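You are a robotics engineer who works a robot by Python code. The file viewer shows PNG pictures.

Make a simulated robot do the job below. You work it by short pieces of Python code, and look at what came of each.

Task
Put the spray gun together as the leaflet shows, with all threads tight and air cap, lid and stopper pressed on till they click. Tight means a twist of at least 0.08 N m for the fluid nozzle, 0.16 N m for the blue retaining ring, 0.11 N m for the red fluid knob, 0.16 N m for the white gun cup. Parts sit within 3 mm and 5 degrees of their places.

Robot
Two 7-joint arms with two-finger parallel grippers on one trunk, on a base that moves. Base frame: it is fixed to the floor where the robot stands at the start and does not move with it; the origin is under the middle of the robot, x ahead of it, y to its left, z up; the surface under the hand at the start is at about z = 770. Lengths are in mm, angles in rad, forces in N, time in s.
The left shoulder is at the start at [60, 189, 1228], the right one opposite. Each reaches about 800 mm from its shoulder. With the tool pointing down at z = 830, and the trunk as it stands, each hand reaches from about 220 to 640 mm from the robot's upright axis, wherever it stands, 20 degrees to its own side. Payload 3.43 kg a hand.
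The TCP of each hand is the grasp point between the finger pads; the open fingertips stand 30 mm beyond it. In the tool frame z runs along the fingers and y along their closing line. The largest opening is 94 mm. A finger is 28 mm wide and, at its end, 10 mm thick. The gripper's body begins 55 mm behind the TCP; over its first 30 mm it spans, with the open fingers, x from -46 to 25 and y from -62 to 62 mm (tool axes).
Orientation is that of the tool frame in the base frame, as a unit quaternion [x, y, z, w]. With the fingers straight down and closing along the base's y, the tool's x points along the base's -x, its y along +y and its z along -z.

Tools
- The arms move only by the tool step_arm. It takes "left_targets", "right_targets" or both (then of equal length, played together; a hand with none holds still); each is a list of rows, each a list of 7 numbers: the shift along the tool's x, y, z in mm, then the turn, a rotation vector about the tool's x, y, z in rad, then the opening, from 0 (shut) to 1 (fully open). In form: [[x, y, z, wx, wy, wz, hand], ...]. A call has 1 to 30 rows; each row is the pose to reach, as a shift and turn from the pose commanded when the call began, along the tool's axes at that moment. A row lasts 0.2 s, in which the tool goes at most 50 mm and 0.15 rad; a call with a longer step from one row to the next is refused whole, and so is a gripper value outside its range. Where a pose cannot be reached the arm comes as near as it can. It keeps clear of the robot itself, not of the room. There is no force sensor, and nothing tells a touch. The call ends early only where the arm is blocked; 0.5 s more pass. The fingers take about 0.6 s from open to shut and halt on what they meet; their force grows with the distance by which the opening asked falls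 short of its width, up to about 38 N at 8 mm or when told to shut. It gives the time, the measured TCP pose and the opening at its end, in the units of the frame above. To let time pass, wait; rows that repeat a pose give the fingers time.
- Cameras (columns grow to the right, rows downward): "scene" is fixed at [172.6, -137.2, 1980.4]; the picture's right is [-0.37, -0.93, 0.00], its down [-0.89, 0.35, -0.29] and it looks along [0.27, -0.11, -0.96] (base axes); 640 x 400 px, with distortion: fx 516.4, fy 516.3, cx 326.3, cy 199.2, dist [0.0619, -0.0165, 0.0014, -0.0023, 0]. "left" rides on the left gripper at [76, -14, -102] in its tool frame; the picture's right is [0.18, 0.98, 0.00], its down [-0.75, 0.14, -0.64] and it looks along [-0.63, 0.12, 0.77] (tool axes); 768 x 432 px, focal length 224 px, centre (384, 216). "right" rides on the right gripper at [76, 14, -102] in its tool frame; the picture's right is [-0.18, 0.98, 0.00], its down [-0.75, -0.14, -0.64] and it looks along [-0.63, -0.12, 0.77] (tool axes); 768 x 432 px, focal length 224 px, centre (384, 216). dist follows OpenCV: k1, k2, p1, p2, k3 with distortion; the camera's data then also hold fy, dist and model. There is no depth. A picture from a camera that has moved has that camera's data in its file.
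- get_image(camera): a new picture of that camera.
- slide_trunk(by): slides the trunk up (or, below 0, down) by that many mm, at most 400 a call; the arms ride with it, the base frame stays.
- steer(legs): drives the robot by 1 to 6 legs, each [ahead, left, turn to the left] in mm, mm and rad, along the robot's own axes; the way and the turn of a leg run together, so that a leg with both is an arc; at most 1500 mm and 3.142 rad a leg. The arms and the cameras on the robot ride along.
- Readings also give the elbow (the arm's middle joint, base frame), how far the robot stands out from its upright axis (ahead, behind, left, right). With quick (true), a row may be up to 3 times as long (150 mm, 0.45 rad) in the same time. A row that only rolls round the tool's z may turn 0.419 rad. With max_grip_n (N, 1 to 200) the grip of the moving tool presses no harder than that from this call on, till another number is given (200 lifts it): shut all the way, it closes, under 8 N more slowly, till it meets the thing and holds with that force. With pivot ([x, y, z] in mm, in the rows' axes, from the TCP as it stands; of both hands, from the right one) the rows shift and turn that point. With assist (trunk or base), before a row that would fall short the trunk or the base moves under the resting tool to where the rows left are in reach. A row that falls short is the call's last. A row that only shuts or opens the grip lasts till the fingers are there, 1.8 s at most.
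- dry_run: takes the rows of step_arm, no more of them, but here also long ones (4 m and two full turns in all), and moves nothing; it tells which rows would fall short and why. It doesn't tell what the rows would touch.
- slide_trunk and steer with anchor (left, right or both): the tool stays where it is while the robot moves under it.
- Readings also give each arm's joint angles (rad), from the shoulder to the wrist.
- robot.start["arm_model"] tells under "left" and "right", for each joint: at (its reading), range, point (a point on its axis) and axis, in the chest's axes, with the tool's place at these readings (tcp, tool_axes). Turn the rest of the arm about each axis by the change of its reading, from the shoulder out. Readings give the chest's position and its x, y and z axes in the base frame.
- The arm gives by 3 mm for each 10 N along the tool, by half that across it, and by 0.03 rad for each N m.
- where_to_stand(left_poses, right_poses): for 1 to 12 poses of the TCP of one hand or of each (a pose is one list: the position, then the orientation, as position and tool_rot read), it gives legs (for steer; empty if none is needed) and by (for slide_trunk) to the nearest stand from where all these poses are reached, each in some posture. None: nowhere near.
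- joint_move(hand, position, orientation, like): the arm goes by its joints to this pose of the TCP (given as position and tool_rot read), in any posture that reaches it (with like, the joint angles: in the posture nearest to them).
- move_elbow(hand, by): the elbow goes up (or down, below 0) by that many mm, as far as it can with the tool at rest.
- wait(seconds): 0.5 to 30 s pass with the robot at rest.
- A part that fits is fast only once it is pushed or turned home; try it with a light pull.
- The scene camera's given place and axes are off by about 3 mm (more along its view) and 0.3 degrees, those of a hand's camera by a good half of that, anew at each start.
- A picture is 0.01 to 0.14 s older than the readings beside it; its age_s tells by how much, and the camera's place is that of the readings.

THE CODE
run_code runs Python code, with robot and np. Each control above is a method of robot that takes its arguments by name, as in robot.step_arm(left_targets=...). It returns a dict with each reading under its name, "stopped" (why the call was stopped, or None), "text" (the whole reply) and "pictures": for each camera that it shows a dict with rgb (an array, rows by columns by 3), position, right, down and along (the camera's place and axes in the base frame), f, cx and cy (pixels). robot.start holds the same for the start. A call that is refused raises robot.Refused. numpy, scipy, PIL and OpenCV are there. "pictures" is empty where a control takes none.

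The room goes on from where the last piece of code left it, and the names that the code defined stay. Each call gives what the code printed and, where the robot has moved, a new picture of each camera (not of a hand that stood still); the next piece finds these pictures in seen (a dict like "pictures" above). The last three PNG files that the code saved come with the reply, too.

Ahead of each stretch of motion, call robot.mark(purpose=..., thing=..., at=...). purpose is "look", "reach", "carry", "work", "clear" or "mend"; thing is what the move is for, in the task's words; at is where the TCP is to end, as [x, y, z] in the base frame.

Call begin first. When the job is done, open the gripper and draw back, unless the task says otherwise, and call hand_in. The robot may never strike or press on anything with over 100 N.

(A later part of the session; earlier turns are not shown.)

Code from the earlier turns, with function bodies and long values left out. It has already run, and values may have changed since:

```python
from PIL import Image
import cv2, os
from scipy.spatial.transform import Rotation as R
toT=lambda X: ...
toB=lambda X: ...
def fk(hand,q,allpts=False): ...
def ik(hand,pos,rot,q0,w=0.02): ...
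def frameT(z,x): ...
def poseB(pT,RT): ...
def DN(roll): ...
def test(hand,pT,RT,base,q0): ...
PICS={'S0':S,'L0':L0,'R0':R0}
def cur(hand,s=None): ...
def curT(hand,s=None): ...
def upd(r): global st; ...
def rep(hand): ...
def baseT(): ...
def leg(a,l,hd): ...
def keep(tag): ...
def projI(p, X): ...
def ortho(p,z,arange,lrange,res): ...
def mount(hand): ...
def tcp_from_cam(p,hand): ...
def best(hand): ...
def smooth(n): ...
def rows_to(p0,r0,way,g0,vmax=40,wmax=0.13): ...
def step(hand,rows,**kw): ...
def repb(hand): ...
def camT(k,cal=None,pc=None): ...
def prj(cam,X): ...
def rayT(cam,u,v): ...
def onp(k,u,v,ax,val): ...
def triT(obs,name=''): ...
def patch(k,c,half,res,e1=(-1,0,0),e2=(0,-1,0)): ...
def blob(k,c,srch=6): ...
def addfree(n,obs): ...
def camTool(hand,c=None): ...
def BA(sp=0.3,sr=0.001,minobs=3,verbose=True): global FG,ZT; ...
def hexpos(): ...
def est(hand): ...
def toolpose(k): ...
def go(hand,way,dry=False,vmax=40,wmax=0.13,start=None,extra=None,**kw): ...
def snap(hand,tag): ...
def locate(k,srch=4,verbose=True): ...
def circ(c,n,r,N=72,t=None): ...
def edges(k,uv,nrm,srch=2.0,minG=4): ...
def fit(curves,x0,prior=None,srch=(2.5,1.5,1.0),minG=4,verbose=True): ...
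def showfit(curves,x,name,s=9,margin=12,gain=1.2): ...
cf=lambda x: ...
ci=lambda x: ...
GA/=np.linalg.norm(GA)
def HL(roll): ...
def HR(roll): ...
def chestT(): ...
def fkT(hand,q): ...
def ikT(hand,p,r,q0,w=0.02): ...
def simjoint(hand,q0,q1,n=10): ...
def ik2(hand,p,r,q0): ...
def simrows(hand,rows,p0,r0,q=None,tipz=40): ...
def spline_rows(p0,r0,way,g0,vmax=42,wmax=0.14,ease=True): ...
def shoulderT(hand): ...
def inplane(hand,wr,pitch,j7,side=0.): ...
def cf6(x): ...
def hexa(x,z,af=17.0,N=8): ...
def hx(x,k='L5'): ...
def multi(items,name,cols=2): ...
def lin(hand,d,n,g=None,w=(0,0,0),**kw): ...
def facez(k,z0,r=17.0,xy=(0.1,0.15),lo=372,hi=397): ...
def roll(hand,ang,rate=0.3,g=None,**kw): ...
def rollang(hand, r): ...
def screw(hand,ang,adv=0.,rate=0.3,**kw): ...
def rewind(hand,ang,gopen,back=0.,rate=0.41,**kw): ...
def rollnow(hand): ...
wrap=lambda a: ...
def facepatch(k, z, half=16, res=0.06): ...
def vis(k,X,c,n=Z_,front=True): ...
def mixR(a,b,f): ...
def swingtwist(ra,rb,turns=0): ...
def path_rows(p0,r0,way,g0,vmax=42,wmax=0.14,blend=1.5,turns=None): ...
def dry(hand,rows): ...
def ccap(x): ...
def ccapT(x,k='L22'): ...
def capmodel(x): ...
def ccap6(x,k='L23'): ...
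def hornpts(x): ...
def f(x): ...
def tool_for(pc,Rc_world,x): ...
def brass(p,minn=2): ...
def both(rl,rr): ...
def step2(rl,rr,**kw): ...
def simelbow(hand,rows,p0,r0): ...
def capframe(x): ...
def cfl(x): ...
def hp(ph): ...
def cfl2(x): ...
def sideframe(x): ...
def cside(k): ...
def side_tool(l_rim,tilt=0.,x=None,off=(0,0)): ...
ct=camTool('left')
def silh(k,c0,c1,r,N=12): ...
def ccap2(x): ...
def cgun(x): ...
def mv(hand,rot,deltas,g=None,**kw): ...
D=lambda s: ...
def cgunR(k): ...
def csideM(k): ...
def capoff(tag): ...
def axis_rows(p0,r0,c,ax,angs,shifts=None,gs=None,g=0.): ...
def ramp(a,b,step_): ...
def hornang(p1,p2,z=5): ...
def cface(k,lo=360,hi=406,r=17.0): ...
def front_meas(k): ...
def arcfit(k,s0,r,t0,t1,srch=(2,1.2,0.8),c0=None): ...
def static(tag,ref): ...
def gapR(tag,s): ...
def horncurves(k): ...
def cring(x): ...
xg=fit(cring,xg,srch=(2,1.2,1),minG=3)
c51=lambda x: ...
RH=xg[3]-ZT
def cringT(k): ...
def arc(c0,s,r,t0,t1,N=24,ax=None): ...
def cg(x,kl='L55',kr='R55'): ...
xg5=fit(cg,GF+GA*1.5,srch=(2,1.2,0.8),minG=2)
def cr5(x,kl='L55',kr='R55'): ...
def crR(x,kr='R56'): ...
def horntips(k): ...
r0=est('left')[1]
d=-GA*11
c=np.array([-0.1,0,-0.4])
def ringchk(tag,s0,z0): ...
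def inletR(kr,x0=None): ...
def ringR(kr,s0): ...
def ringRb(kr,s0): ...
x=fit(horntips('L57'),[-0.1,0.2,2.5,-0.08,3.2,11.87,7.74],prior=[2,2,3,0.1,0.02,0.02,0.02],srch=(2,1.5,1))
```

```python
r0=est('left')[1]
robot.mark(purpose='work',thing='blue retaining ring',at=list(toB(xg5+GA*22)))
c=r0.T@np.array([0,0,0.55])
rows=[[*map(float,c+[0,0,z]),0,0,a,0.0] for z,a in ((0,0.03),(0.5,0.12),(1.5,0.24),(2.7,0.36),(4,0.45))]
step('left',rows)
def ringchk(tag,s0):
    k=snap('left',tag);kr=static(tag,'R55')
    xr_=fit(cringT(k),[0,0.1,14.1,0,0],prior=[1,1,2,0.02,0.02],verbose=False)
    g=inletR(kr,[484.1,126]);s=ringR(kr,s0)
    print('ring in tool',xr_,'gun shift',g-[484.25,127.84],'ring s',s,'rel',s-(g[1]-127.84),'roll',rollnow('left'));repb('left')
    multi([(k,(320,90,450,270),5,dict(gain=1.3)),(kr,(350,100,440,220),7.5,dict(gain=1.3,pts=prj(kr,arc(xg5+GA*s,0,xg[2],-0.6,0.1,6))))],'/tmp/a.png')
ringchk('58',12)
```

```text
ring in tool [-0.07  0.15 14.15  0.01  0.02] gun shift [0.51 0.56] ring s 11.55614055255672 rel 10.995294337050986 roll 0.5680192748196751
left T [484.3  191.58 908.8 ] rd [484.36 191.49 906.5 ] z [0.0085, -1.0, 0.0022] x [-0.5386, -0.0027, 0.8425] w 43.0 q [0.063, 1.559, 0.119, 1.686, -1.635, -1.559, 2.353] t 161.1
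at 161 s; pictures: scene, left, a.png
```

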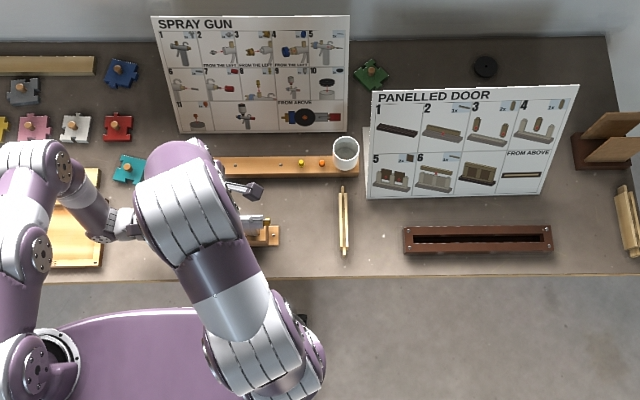

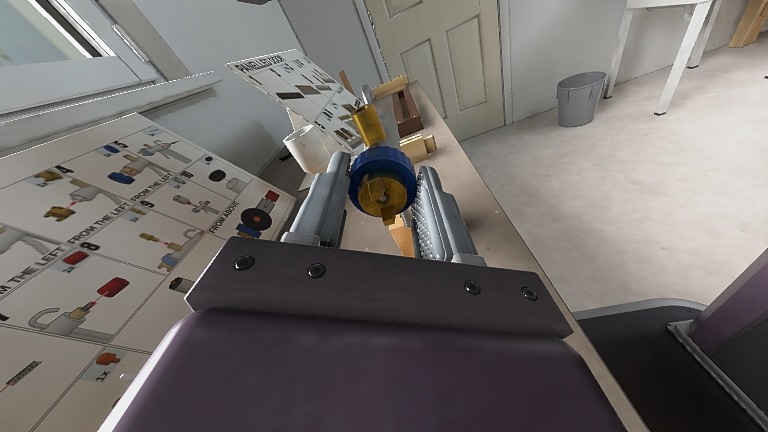

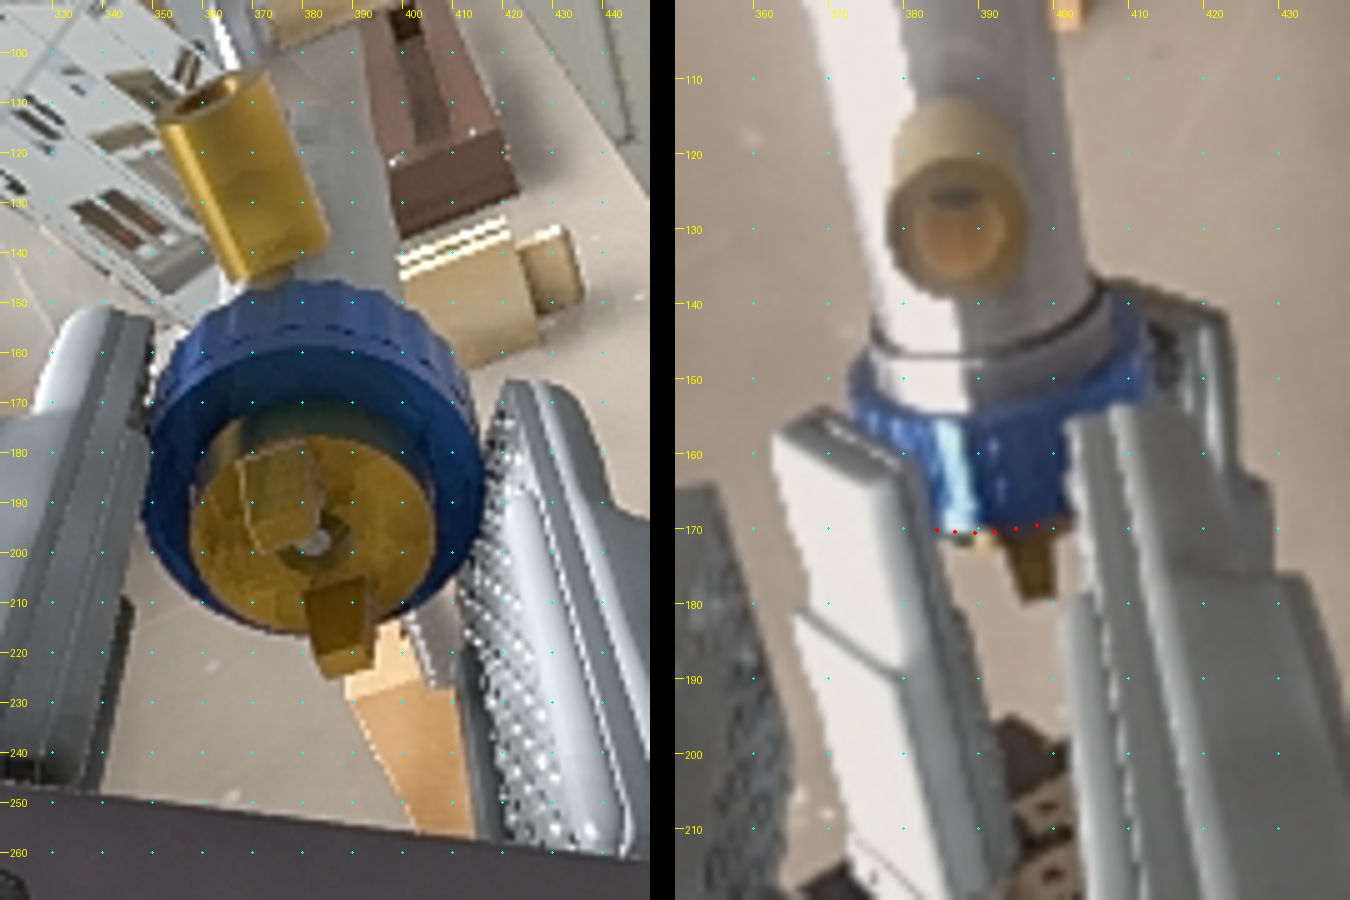

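```python
robot.mark(purpose='work',thing='blue retaining ring',at=list(toB(xg5+GA*21)))
rows=[[0,0,z,0,0,a,0.0] for z,a in ((1.2,0.12),(2.6,0.26),(4,0.40))]
ang=0.40
for da in [0.25]+[0.3]*14+[0.2,0.1]:
    ang+=da;rows.append([0,0,4,0,0,ang,0.0])
print(ang)
step('left',rows)
ringchk('59',8)
```

```text
5.149999999999999
ring in tool [ 0.19 -0.02 13.74  0.01  0.  ] gun shift [-1.6  -1.44] ring s 8.844581518531502 rel 10.288045017690283 roll -0.5638769345055932
left T [483.62 190.7  908.54] rd [483.07 188.43 906.9 ] z [0.0117, -0.9999, 0.0065] x [0.5338, 0.0117, 0.8456] w 43.0 q [0.054, 1.368, 0.499, 1.442, -1.625, -1.567, -2.747] t 165.5
at 166 s; pictures: scene, left, a.png
```

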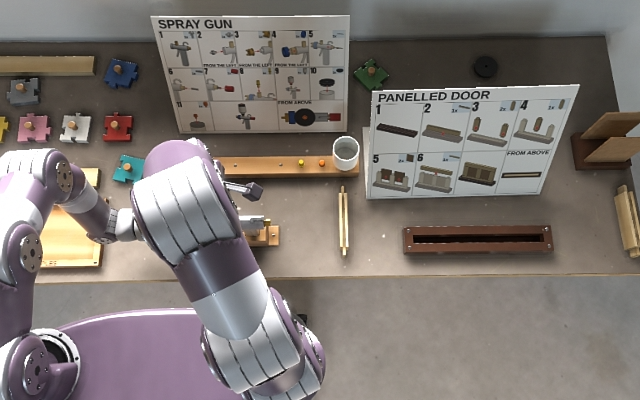

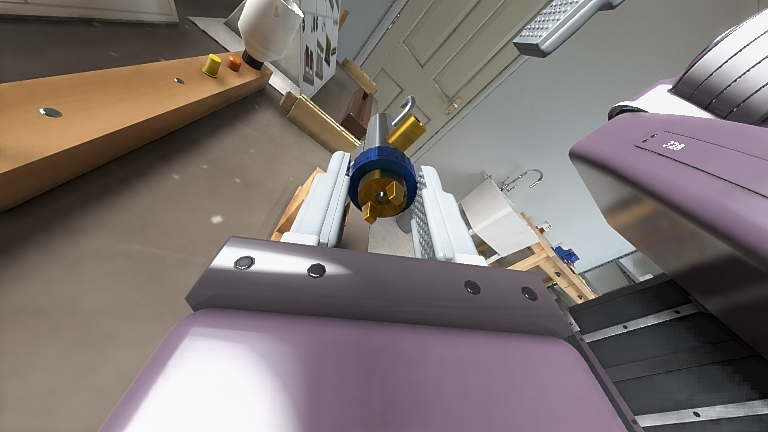

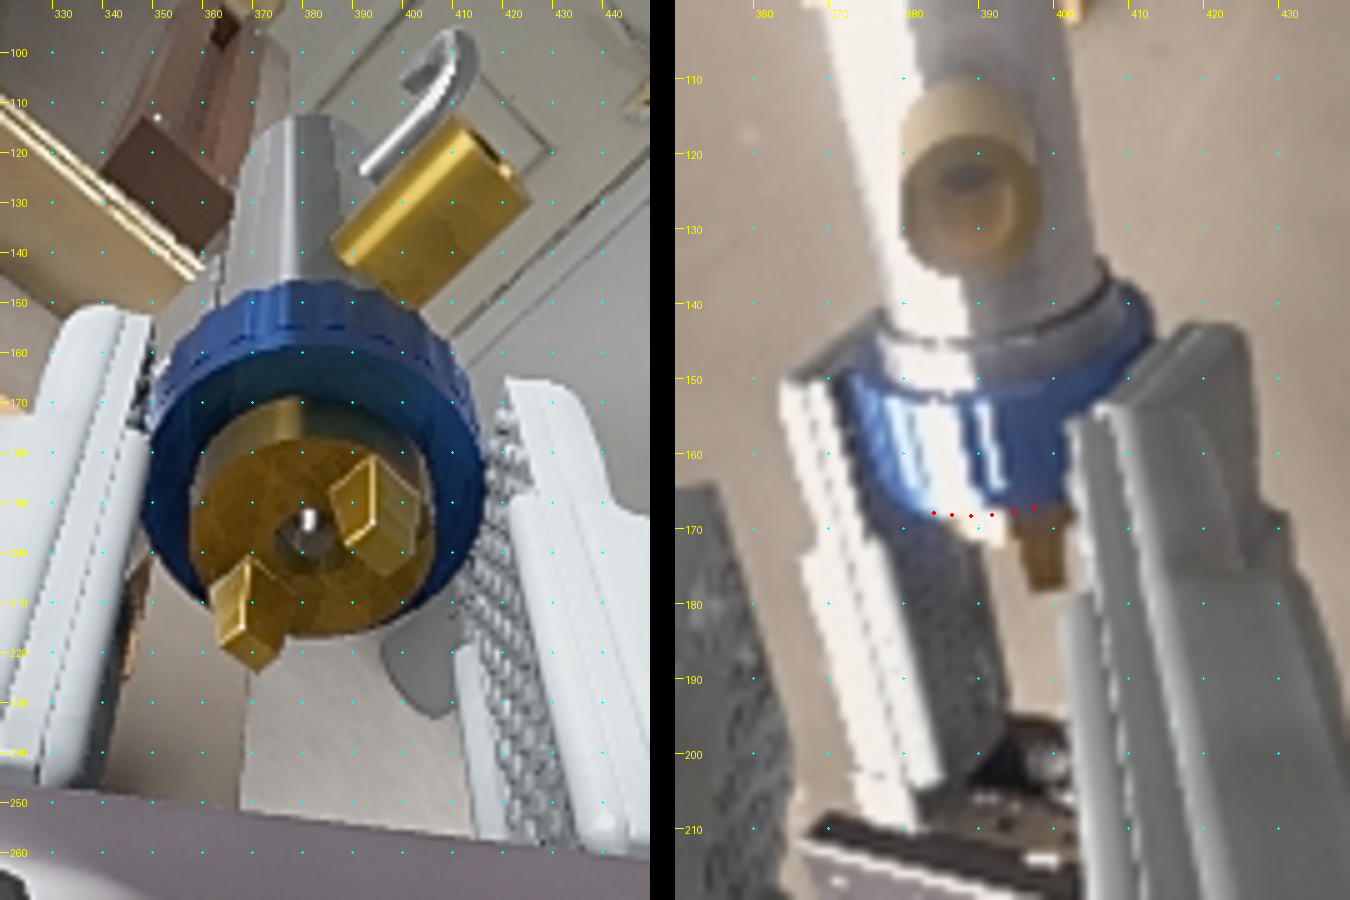

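```python
robot.mark(purpose='work',thing='blue retaining ring',at=list(toB(xg5+GA*21)))
rewind('left',5.6,0.58)
ringchk('60',10)
import shutil;shutil.copy('/tmp/a.png','/tmp/b.png')
```

```text
ring in tool [-0.24  0.19 12.11  0.01  0.02] gun shift [-0.   -0.17] ring s 9.992374004112163 rel 10.158874688810469 roll 0.1191657804999928
left T [484.31 187.79 908.28] rd [484.33 187.09 906.9 ] z [0.0055, -1.0, 0.0003] x [-0.1196, -0.0003, 0.9928] w 42.2 q [0.049, 1.543, 0.138, 1.681, -1.625, -1.557, 2.801] t 170.5
at 171 s; pictures: scene, left, a.png, b.png
```

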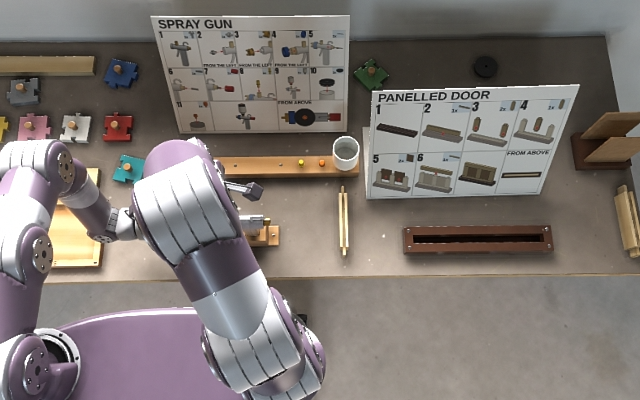

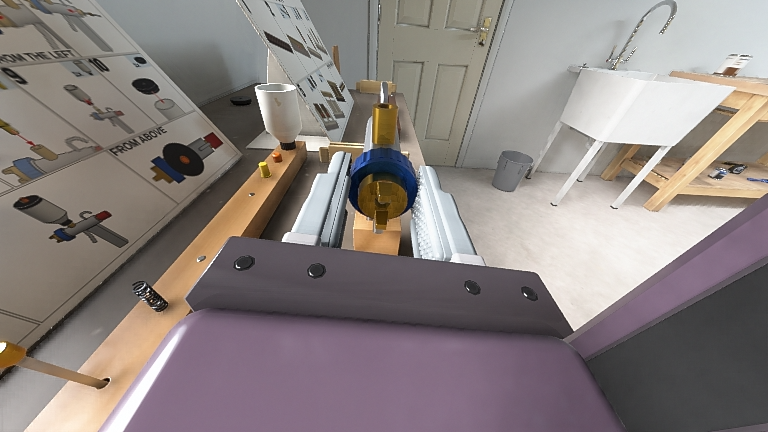

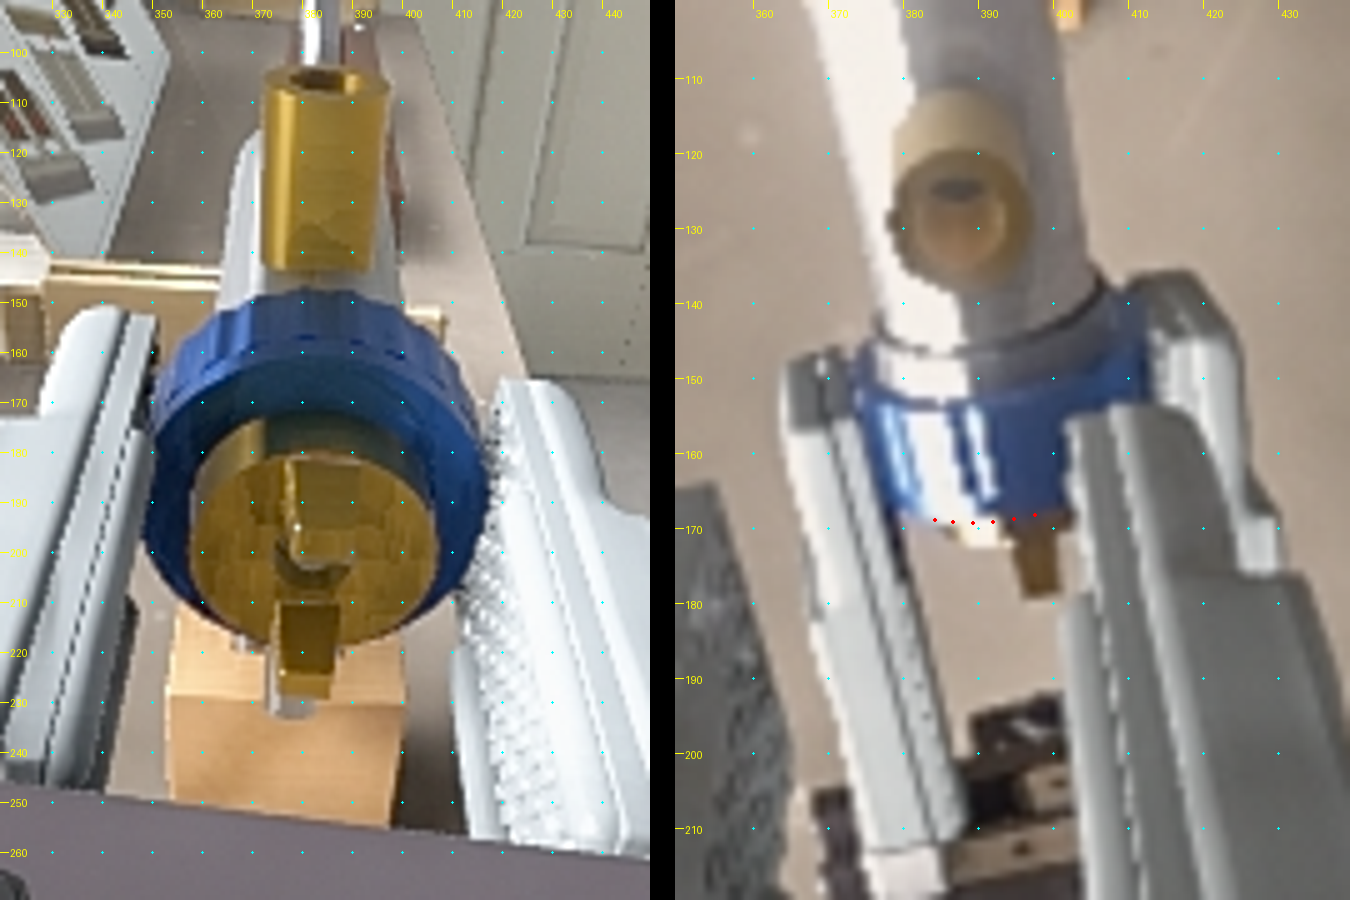

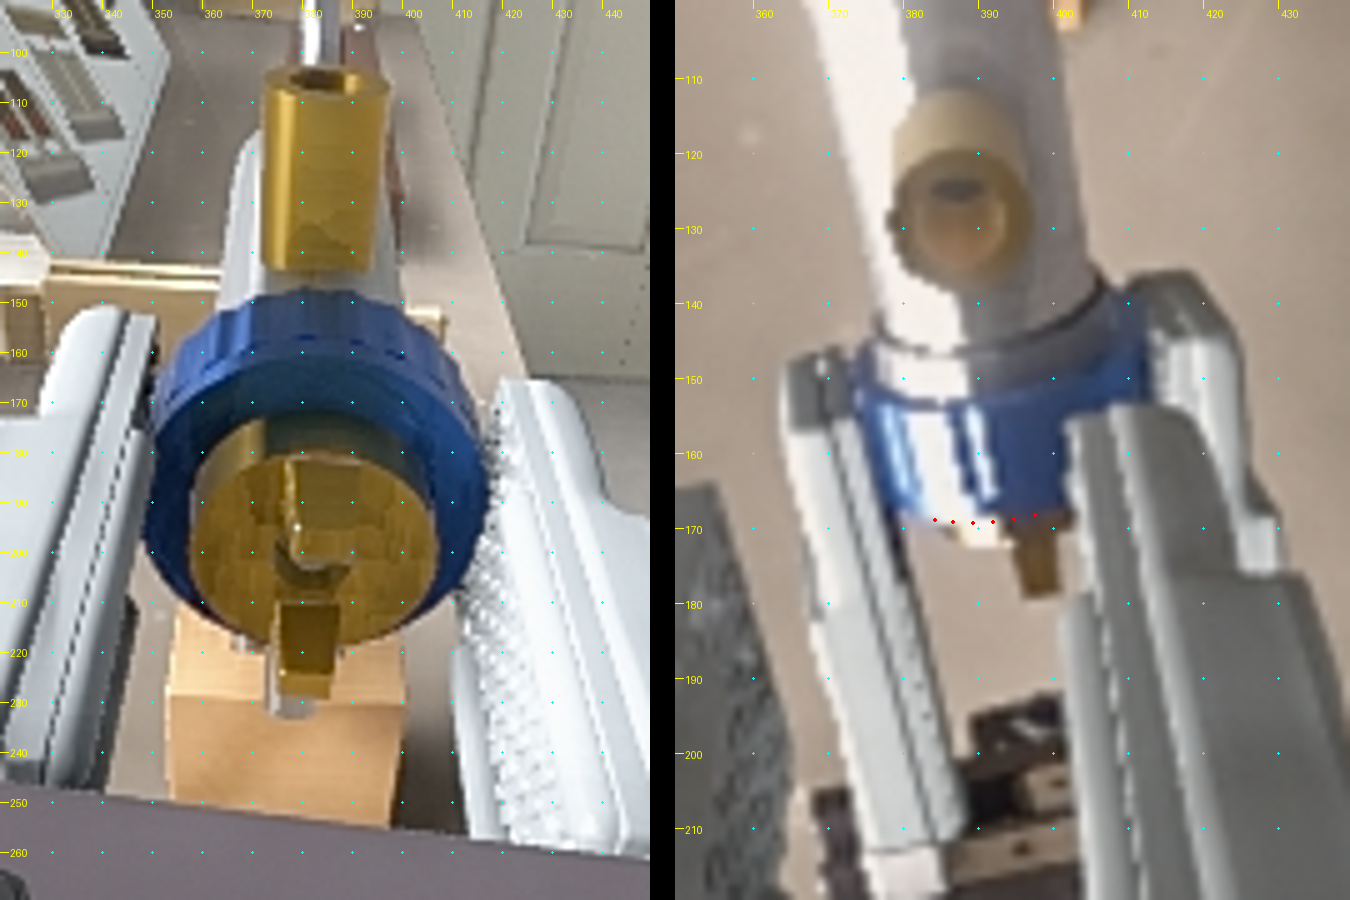

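```python
screw('left',5.6,adv=1.5)
ringchk('61',8)
```

```text
ring in tool [-0.1   0.12 12.08 -0.    0.  ] gun shift [-0.8  -0.81] ring s 8.683760890456945 rel 9.490741975303884 roll -0.5590661721087585
left T [485.96 187.32 908.28] rd [483.38 186.19 907.5 ] z [0.0121, -0.9999, 0.0076] x [0.5294, 0.0128, 0.8483] w 41.7 q [0.045, 1.351, 0.532, 1.415, -1.618, -1.569, -2.742] t 174.9
at 175 s; pictures: scene, left, a.png
```

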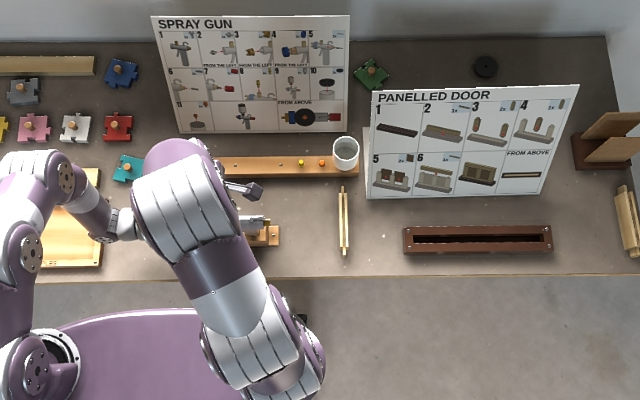

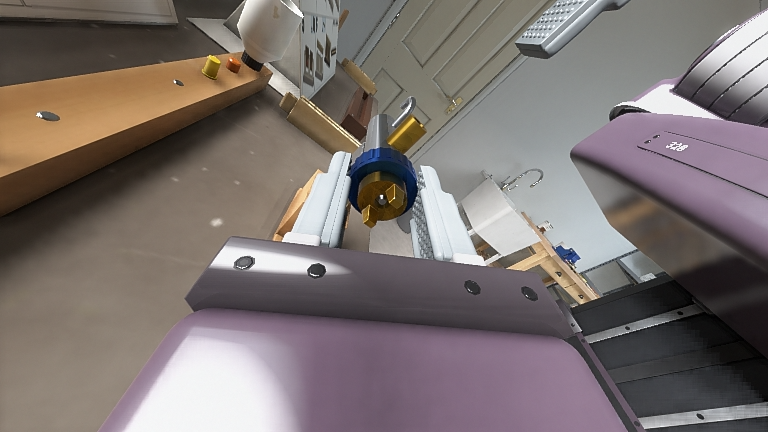

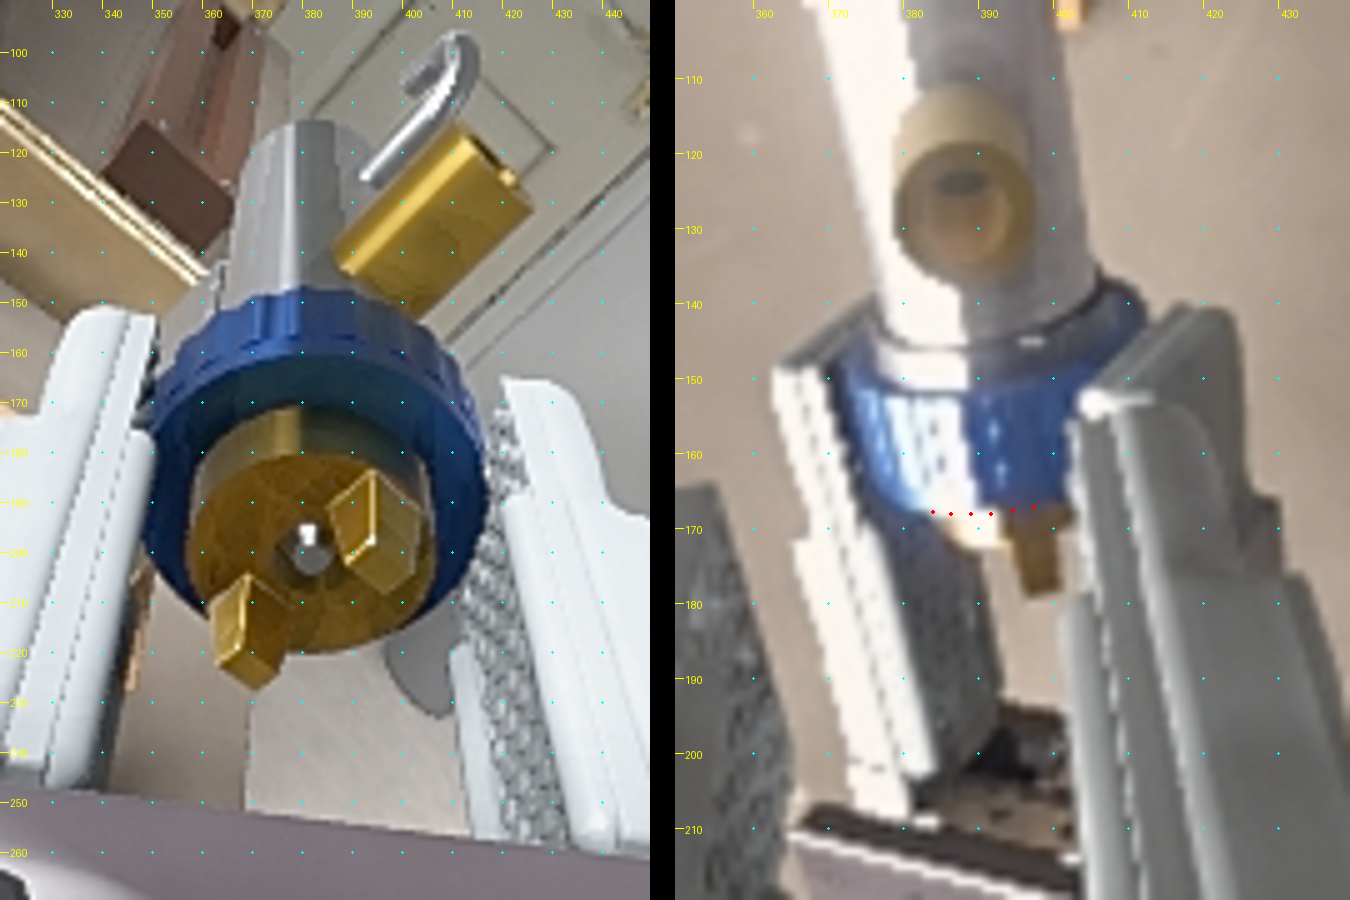

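```python
def knurl(k,z=None):
    # unwrap the ring's outer wall in the tool frame
    xr_=fit(cringT(k),[0,0.1,12.1 if z is None else z,0,0],prior=[1,1,2,0.02,0.02],verbose=False)
    t=np.radians(np.arange(-70,50,0.25));zz=np.arange(-2,RH+3,0.1)
    Tt,Zz=np.meshgrid(t,zz[::-1])
    X=np.stack([xr_[0]+21.3*np.cos(Tt),xr_[1]+21.3*np.sin(Tt),xr_[2]+Zz],-1)
    uv=prj(ct,X.reshape(-1,3)).reshape(*Tt.shape,2).astype(np.float32)
    im=cv2.remap(PICS[k]['rgb'],uv[...,0],uv[...,1],cv2.INTER_CUBIC)
    return np.clip(255*(im/255.)**(1/1.6),0,255).astype(np.uint8)
rewind('left',5.6,0.58)
ringchk('62',9)
screw('left',5.6,adv=0.8)
ringchk('63',8)
Image.fromarray(np.vstack([knurl(k) for k in ('L60','L61','L62','L63')])).resize((960,880)).save('/tmp/b.png')
```

```text
ring in tool [ 0.44  0.14 13.3   0.    0.01] gun shift [-0.46 -1.31] ring s 8.454179404488029 rel 9.768332815554897 roll 0.1254702837714152
left T [484.43 186.44 908.81] rd [483.16 187.07 906.5 ] z [0.0095, -0.9999, -0.0041] x [-0.1254, -0.0052, 0.9921] w 42.8 q [0.049, 1.531, 0.154, 1.679, -1.62, -1.553, 2.794] t 179.8
ring in tool [ 0.67  0.02 12.76  0.01  0.  ] gun shift [-0.46 -1.87] ring s 6.972759518939383 rel 8.843587332514929 roll -0.5565565917675709
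left T [484.31 186.52 908.4 ] rd [484.6  186.66 907.8 ] z [0.0078, -1.0, 0.0018] x [0.528, 0.0056, 0.8492] w 42.6 q [0.044, 1.204, 0.845, 1.168, -1.618, -1.567, -2.66] t 184.2
at 184 s; pictures: scene, a.png, b.png
```

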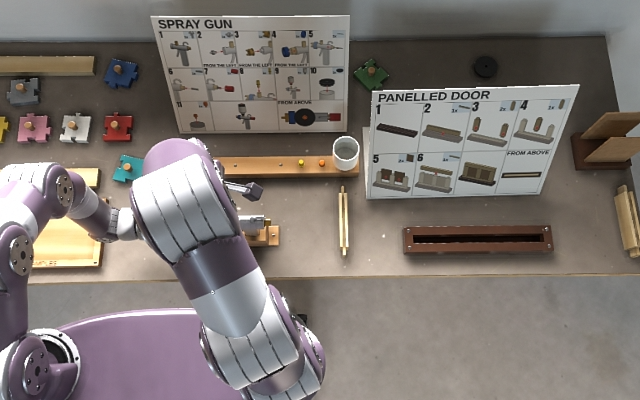

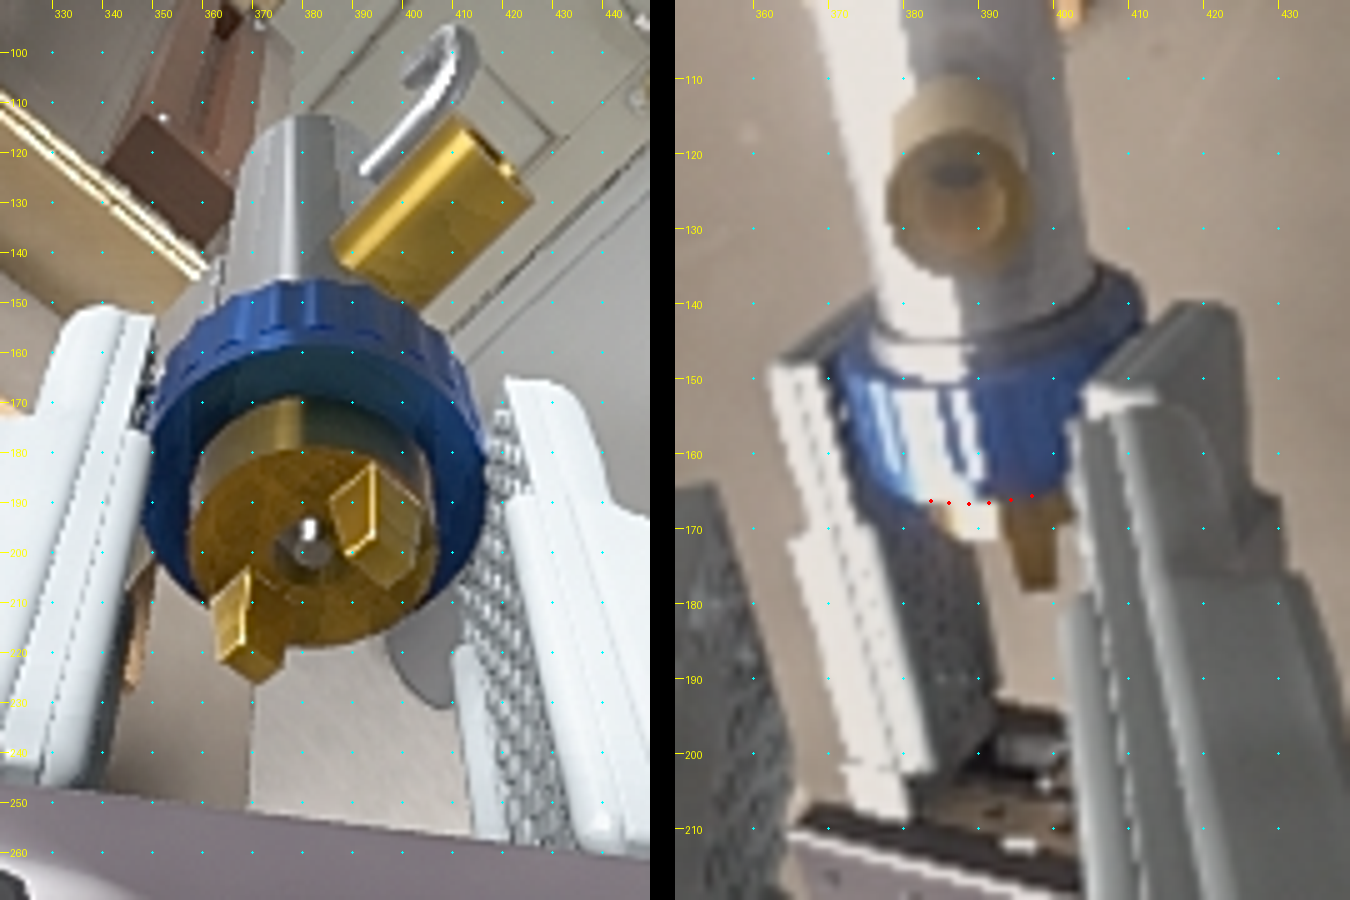

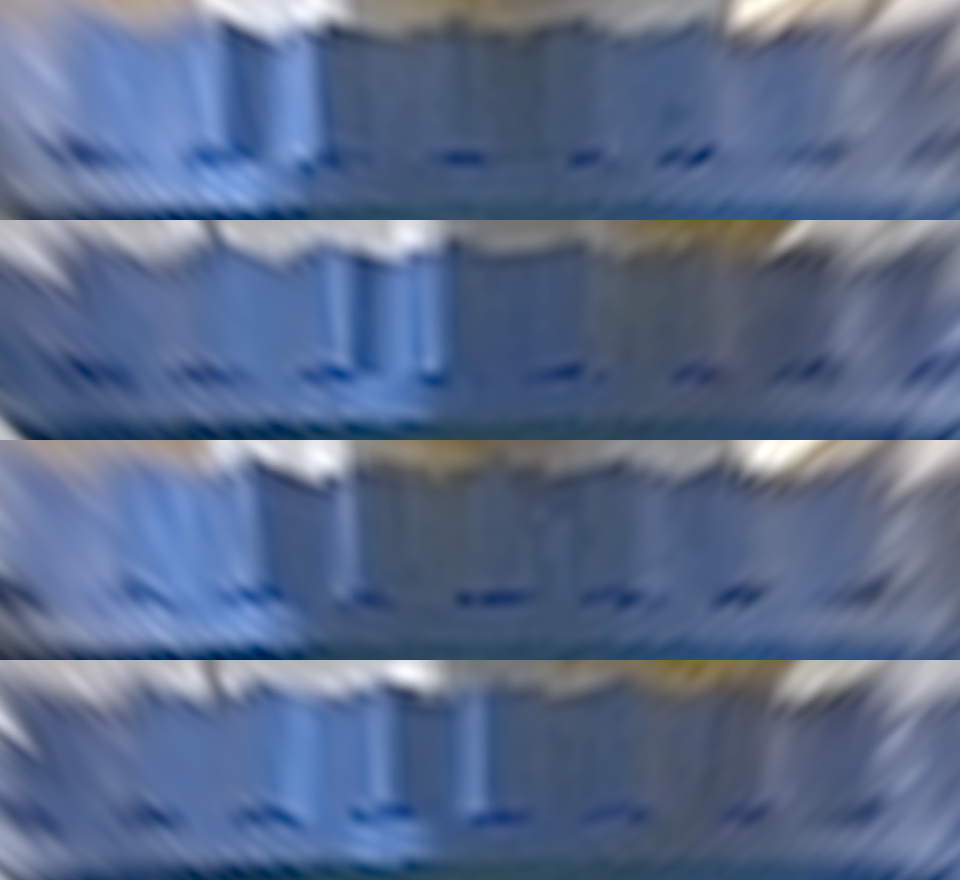

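```python
rewind('left',5.6,0.58)
ringchk('64',8)
screw('left',5.6,adv=0.6)
ringchk('65',7)
Image.fromarray(np.vstack([knurl(k) for k in ('L64','L65')])).resize((960,440)).save('/tmp/b.png')
```

```text
ring in tool [ 0.07  0.11 12.05  0.    0.02] gun shift [0.12 0.15] ring s 8.48474599296836 rel 8.338414800210021 roll 0.12369217853463296
left T [485.21 185.81 908.95] rd [483.56 187.12 906.6 ] z [0.0067, -1.0, -0.0008] x [-0.1234, -0.0017, 0.9924] w 43.1 q [0.042, 1.48, 0.264, 1.604, -1.616, -1.559, 2.813] t 189.1
ring in tool [-0.28  0.05 12.55 -0.01  0.01] gun shift [-1.41 -0.53] ring s 7.6123250955190525 rel 8.142230320690372 roll -0.5648720435860781
left T [484.44 184.68 907.74] rd [483.7  184.81 908.1 ] z [0.0034, -1.0, -0.0001] x [0.5349, 0.0017, 0.8449] w 43.1 q [0.042, 1.196, 0.852, 1.164, -1.621, -1.566, -2.646] t 193.7
at 194 s; pictures: scene, a.png, b.png
```

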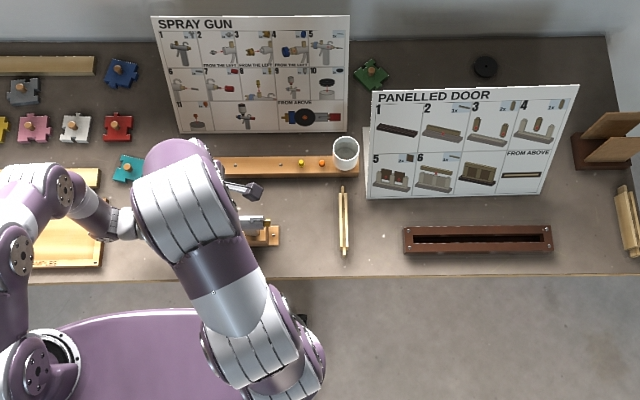

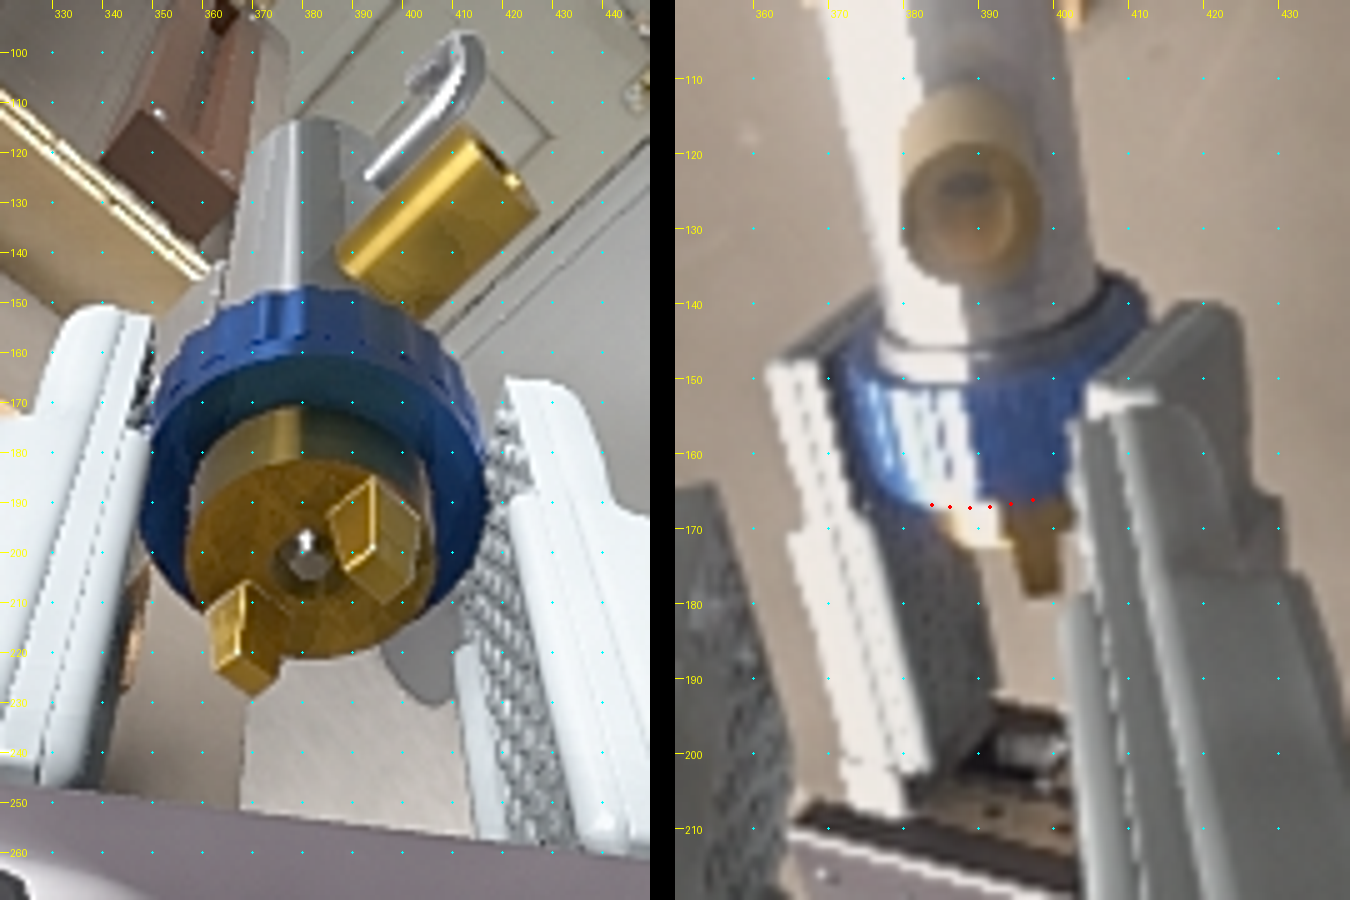

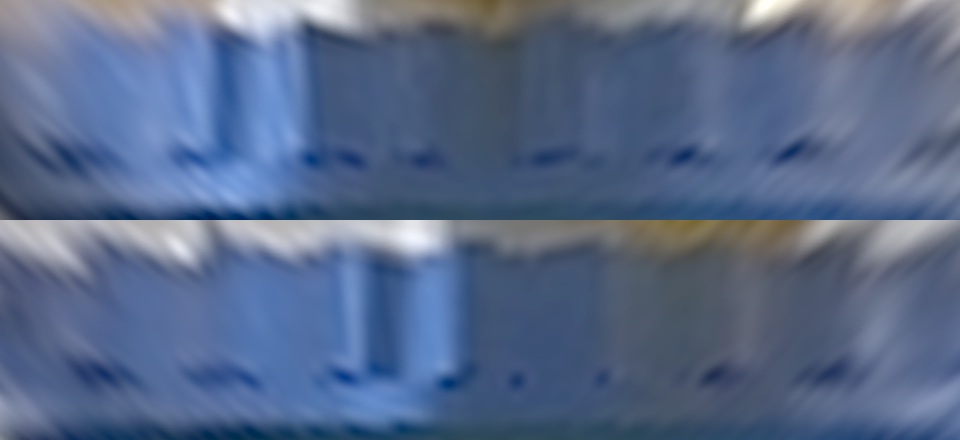

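```python
step('left',[[0,0,0,0,0,a,0.0] for a in (0.0,0.1,0.25,0.39)],max_grip_n=28)
ringchk('66',7.5)
Image.fromarray(np.vstack([knurl(k) for k in ('L65','L66')])).resize((960,440)).save('/tmp/b.png')
multi([('R65',(365,130,420,185),12,dict(gain=1.0)),('R66',(365,130,420,185),12,dict(gain=1.0))],'/tmp/c.png')
```

```text
ring in tool [ 0.31 -0.02 11.86  0.01  0.01] gun shift [-1.26 -0.46] ring s 7.635445513803971 rel 8.09098960886402 roll -0.18715906385634382
left T [483.87 184.24 909.04] rd [483.44 184.93 907.6 ] z [0.002, -1.0, 0.0037] x [0.1857, 0.004, 0.9826] w 42.3 q [0.042, 1.173, 0.915, 1.105, -1.621, -1.571, -3.004] t 195.1
at 195 s; pictures: scene, left, a.png, b.png, c.png
```

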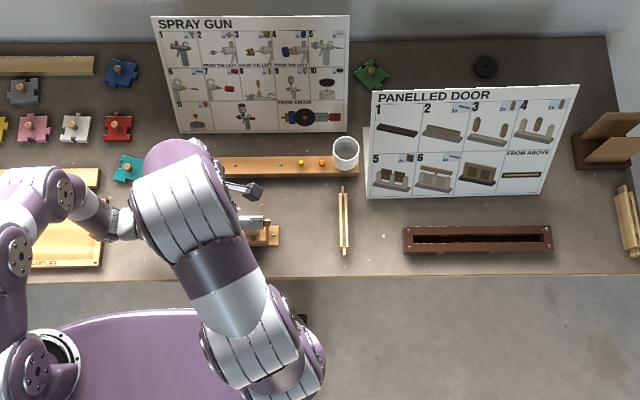

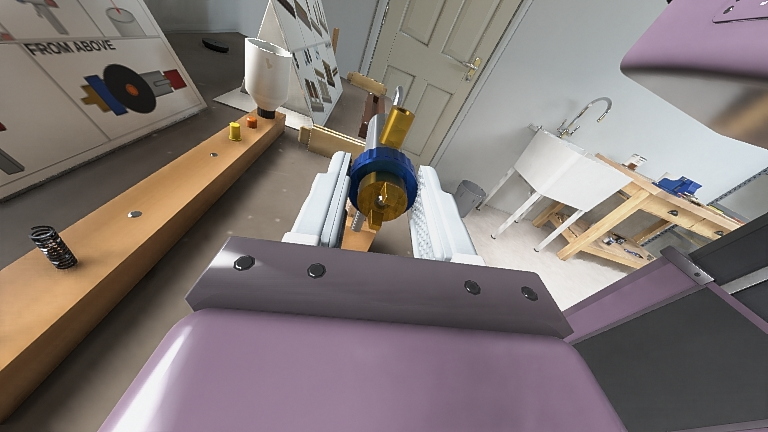

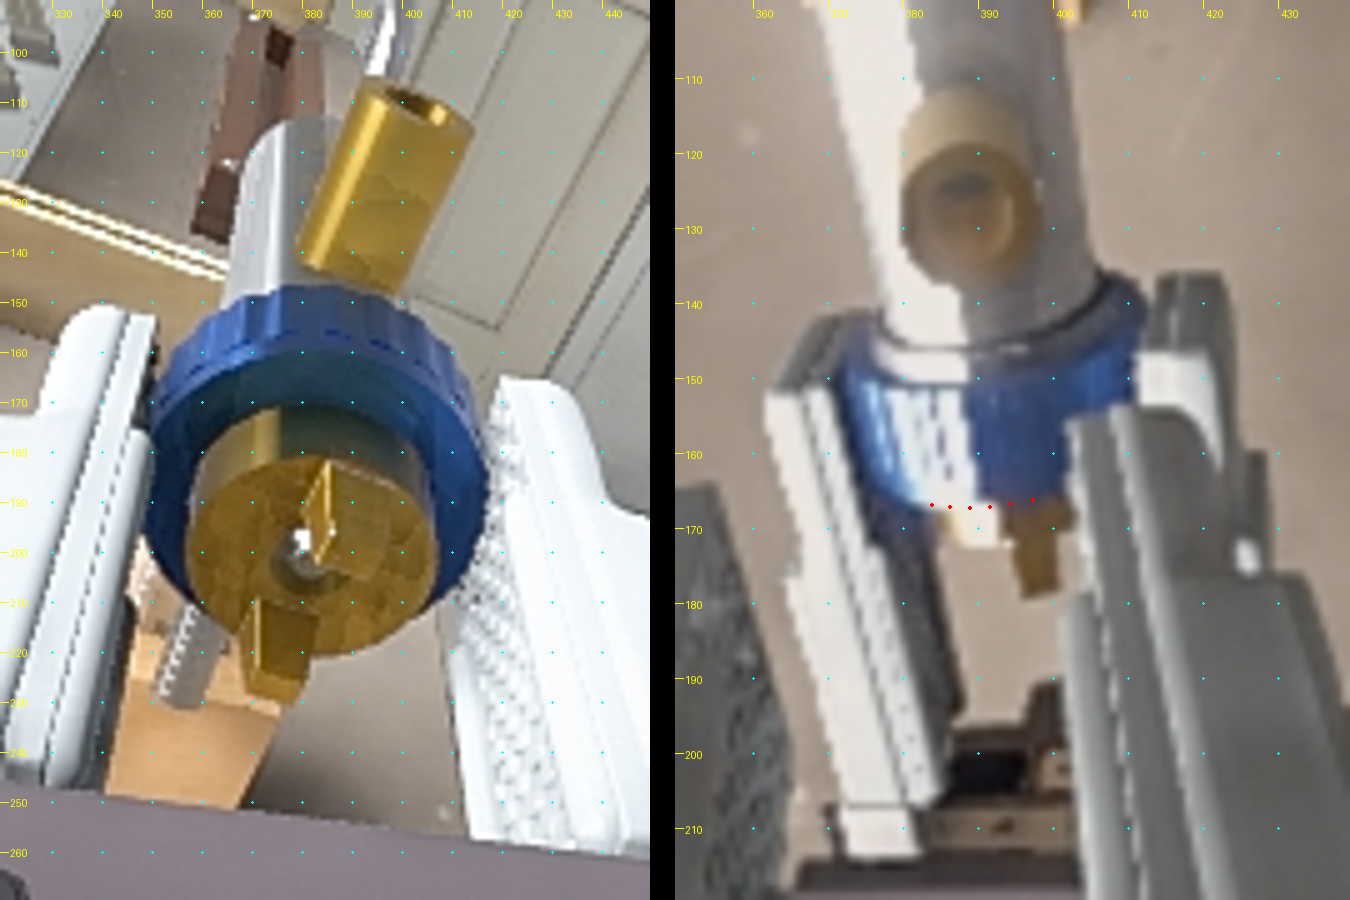

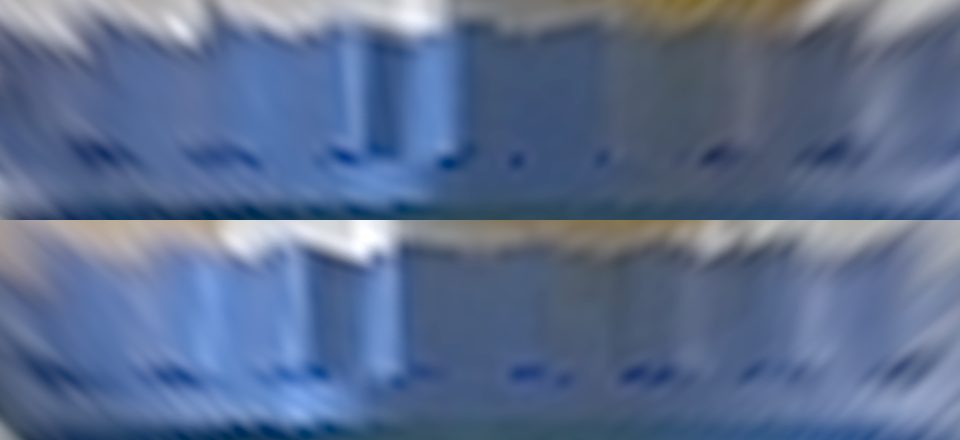

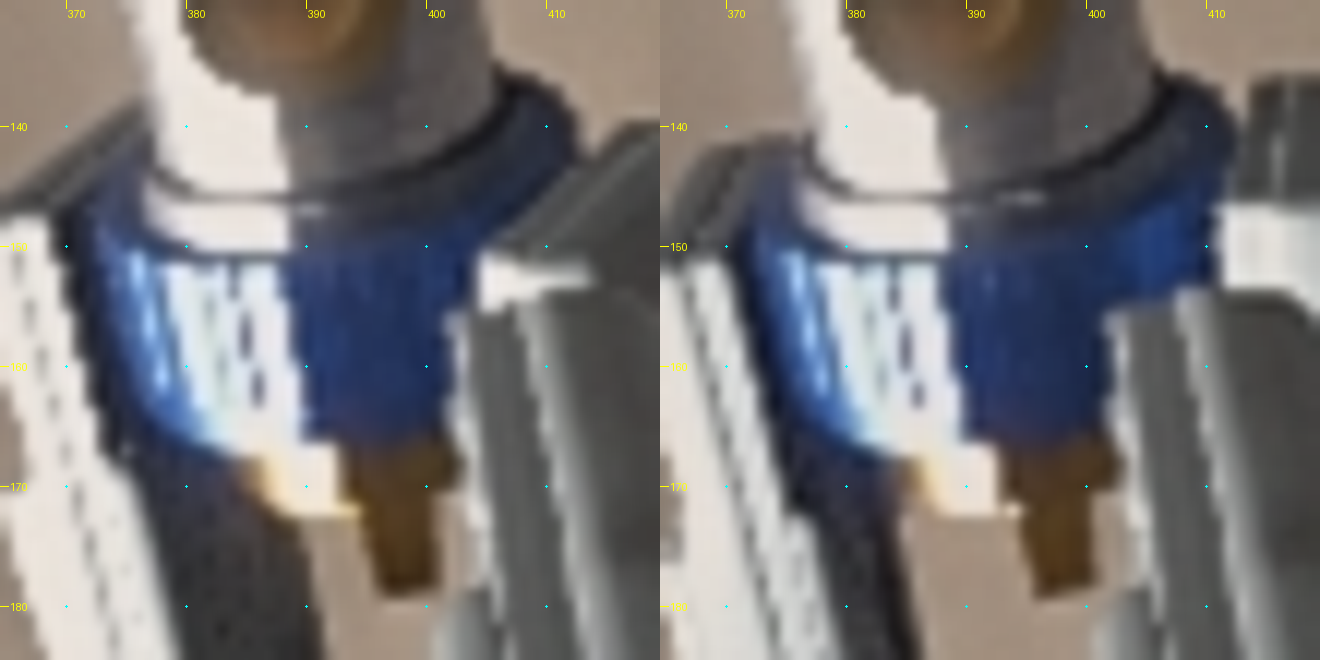

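```python
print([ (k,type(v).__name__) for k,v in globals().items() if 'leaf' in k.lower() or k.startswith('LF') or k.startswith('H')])
print(list(PICS.keys()))
# leaflet corners from the scene picture
S=dict(robot.get_image(camera='scene')['pictures']['scene'],hand='scene');PICS['S66']=S
for nm,(u,v,z) in dict(bl=(179.5,132.5,773),br=(347,132,773),tl=(151,16,1040),tr=(349.5,15,1040)).items(): print(nm,onp('S66',u,v,2,z))
```

```text
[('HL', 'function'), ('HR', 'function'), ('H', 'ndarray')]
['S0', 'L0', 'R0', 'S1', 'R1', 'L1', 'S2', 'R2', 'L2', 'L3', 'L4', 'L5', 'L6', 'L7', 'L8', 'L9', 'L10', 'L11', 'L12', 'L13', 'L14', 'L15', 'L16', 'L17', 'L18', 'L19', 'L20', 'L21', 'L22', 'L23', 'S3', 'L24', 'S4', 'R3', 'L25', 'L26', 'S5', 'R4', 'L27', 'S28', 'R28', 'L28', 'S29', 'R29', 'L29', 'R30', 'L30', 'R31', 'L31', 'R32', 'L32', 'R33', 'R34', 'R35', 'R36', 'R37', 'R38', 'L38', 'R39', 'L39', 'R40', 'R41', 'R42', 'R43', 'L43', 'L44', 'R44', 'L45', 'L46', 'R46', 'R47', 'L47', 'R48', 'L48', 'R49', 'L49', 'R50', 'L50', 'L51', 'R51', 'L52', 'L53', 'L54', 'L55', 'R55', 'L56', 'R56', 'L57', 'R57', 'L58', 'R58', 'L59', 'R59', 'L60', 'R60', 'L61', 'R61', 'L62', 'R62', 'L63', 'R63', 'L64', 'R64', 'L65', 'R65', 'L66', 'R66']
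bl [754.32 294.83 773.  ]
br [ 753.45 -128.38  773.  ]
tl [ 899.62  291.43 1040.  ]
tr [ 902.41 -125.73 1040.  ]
at 195 s; pictures: none, as the robot has not moved
```

```python
LB=np.array([754,294.,773]);LU=np.array([0,-1.,0]);LV=np.array([147,0,267.]);LV/=np.linalg.norm(LV);LN=np.cross(LU,LV)
def leafpatch(k,u0,u1,v0,v1,res=0.2):
    U,V=np.meshgrid(np.arange(u0,u1,res),np.arange(v1,v0,-res))
    X=LB+U[...,None]*LU+V[...,None]*LV
    uv=prj(k,X.reshape(-1,3)).reshape(*U.shape,2).astype(np.float32)
    im=cv2.remap(PICS[k]['rgb'],uv[...,0],uv[...,1],cv2.INTER_CUBIC)
    return np.clip(255*(im/255.)**(1/1.4),0,255).astype(np.uint8)
def leafrank(u,v,n=8):
    out=[]
    for k in PICS:
        X=LB+u*LU+v*LV;P=prj(k,np.array([X,X+LU*10,X+LV*10]))
        H_,W_=PICS[k]['rgb'].shape[:2]
        if 15<P[0,0]<W_-15 and 15<P[0,1]<H_-15 and not (k[0]!='S' and P[0,1]>240 and 150<P[0,0]<620):
            sv=np.linalg.svd(P[1:]-P[0])[1];out.append((round(sv[1]/10,2),k))
    return sorted(out)[::-1][:n]
pan={5:(338,422,185,275),6:(0,86,95,185),7:(86,170,95,185)}
for p,b in pan.items():
    rk=leafrank((b[0]+b[1])/2,(b[2]+b[3])/2,6);print(p,rk)
    ims=[leafpatch(k,b[0]-8,b[1]+8,b[2]-10,b[3]+10) for _,k in rk]
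    Image.fromarray(np.vstack([np.hstack(ims[:3]),np.hstack(ims[3:6])])).save(f'/tmp/p{p}.png')
```

```text
5 [(np.float64(0.47), 'L9'), (np.float64(0.47), 'L8'), (np.float64(0.46), 'L7'), (np.float64(0.42), 'S66'), (np.float64(0.42), 'S5'), (np.float64(0.42), 'S4')]
6 [(np.float64(1.1), 'L17'), (np.float64(1.05), 'L14'), (np.float64(1.05), 'L12'), (np.float64(1.03), 'L15'), (np.float64(0.99), 'R38'), (np.float64(0.94), 'L20')]
7 [(np.float64(0.99), 'L25'), (np.float64(0.99), 'L24'), (np.float64(0.99), 'L23'), (np.float64(0.86), 'L58'), (np.float64(0.8), 'L15'), (np.float64(0.78), 'L17')]
at 195 s; pictures: p5.png, p6.png, p7.png
```

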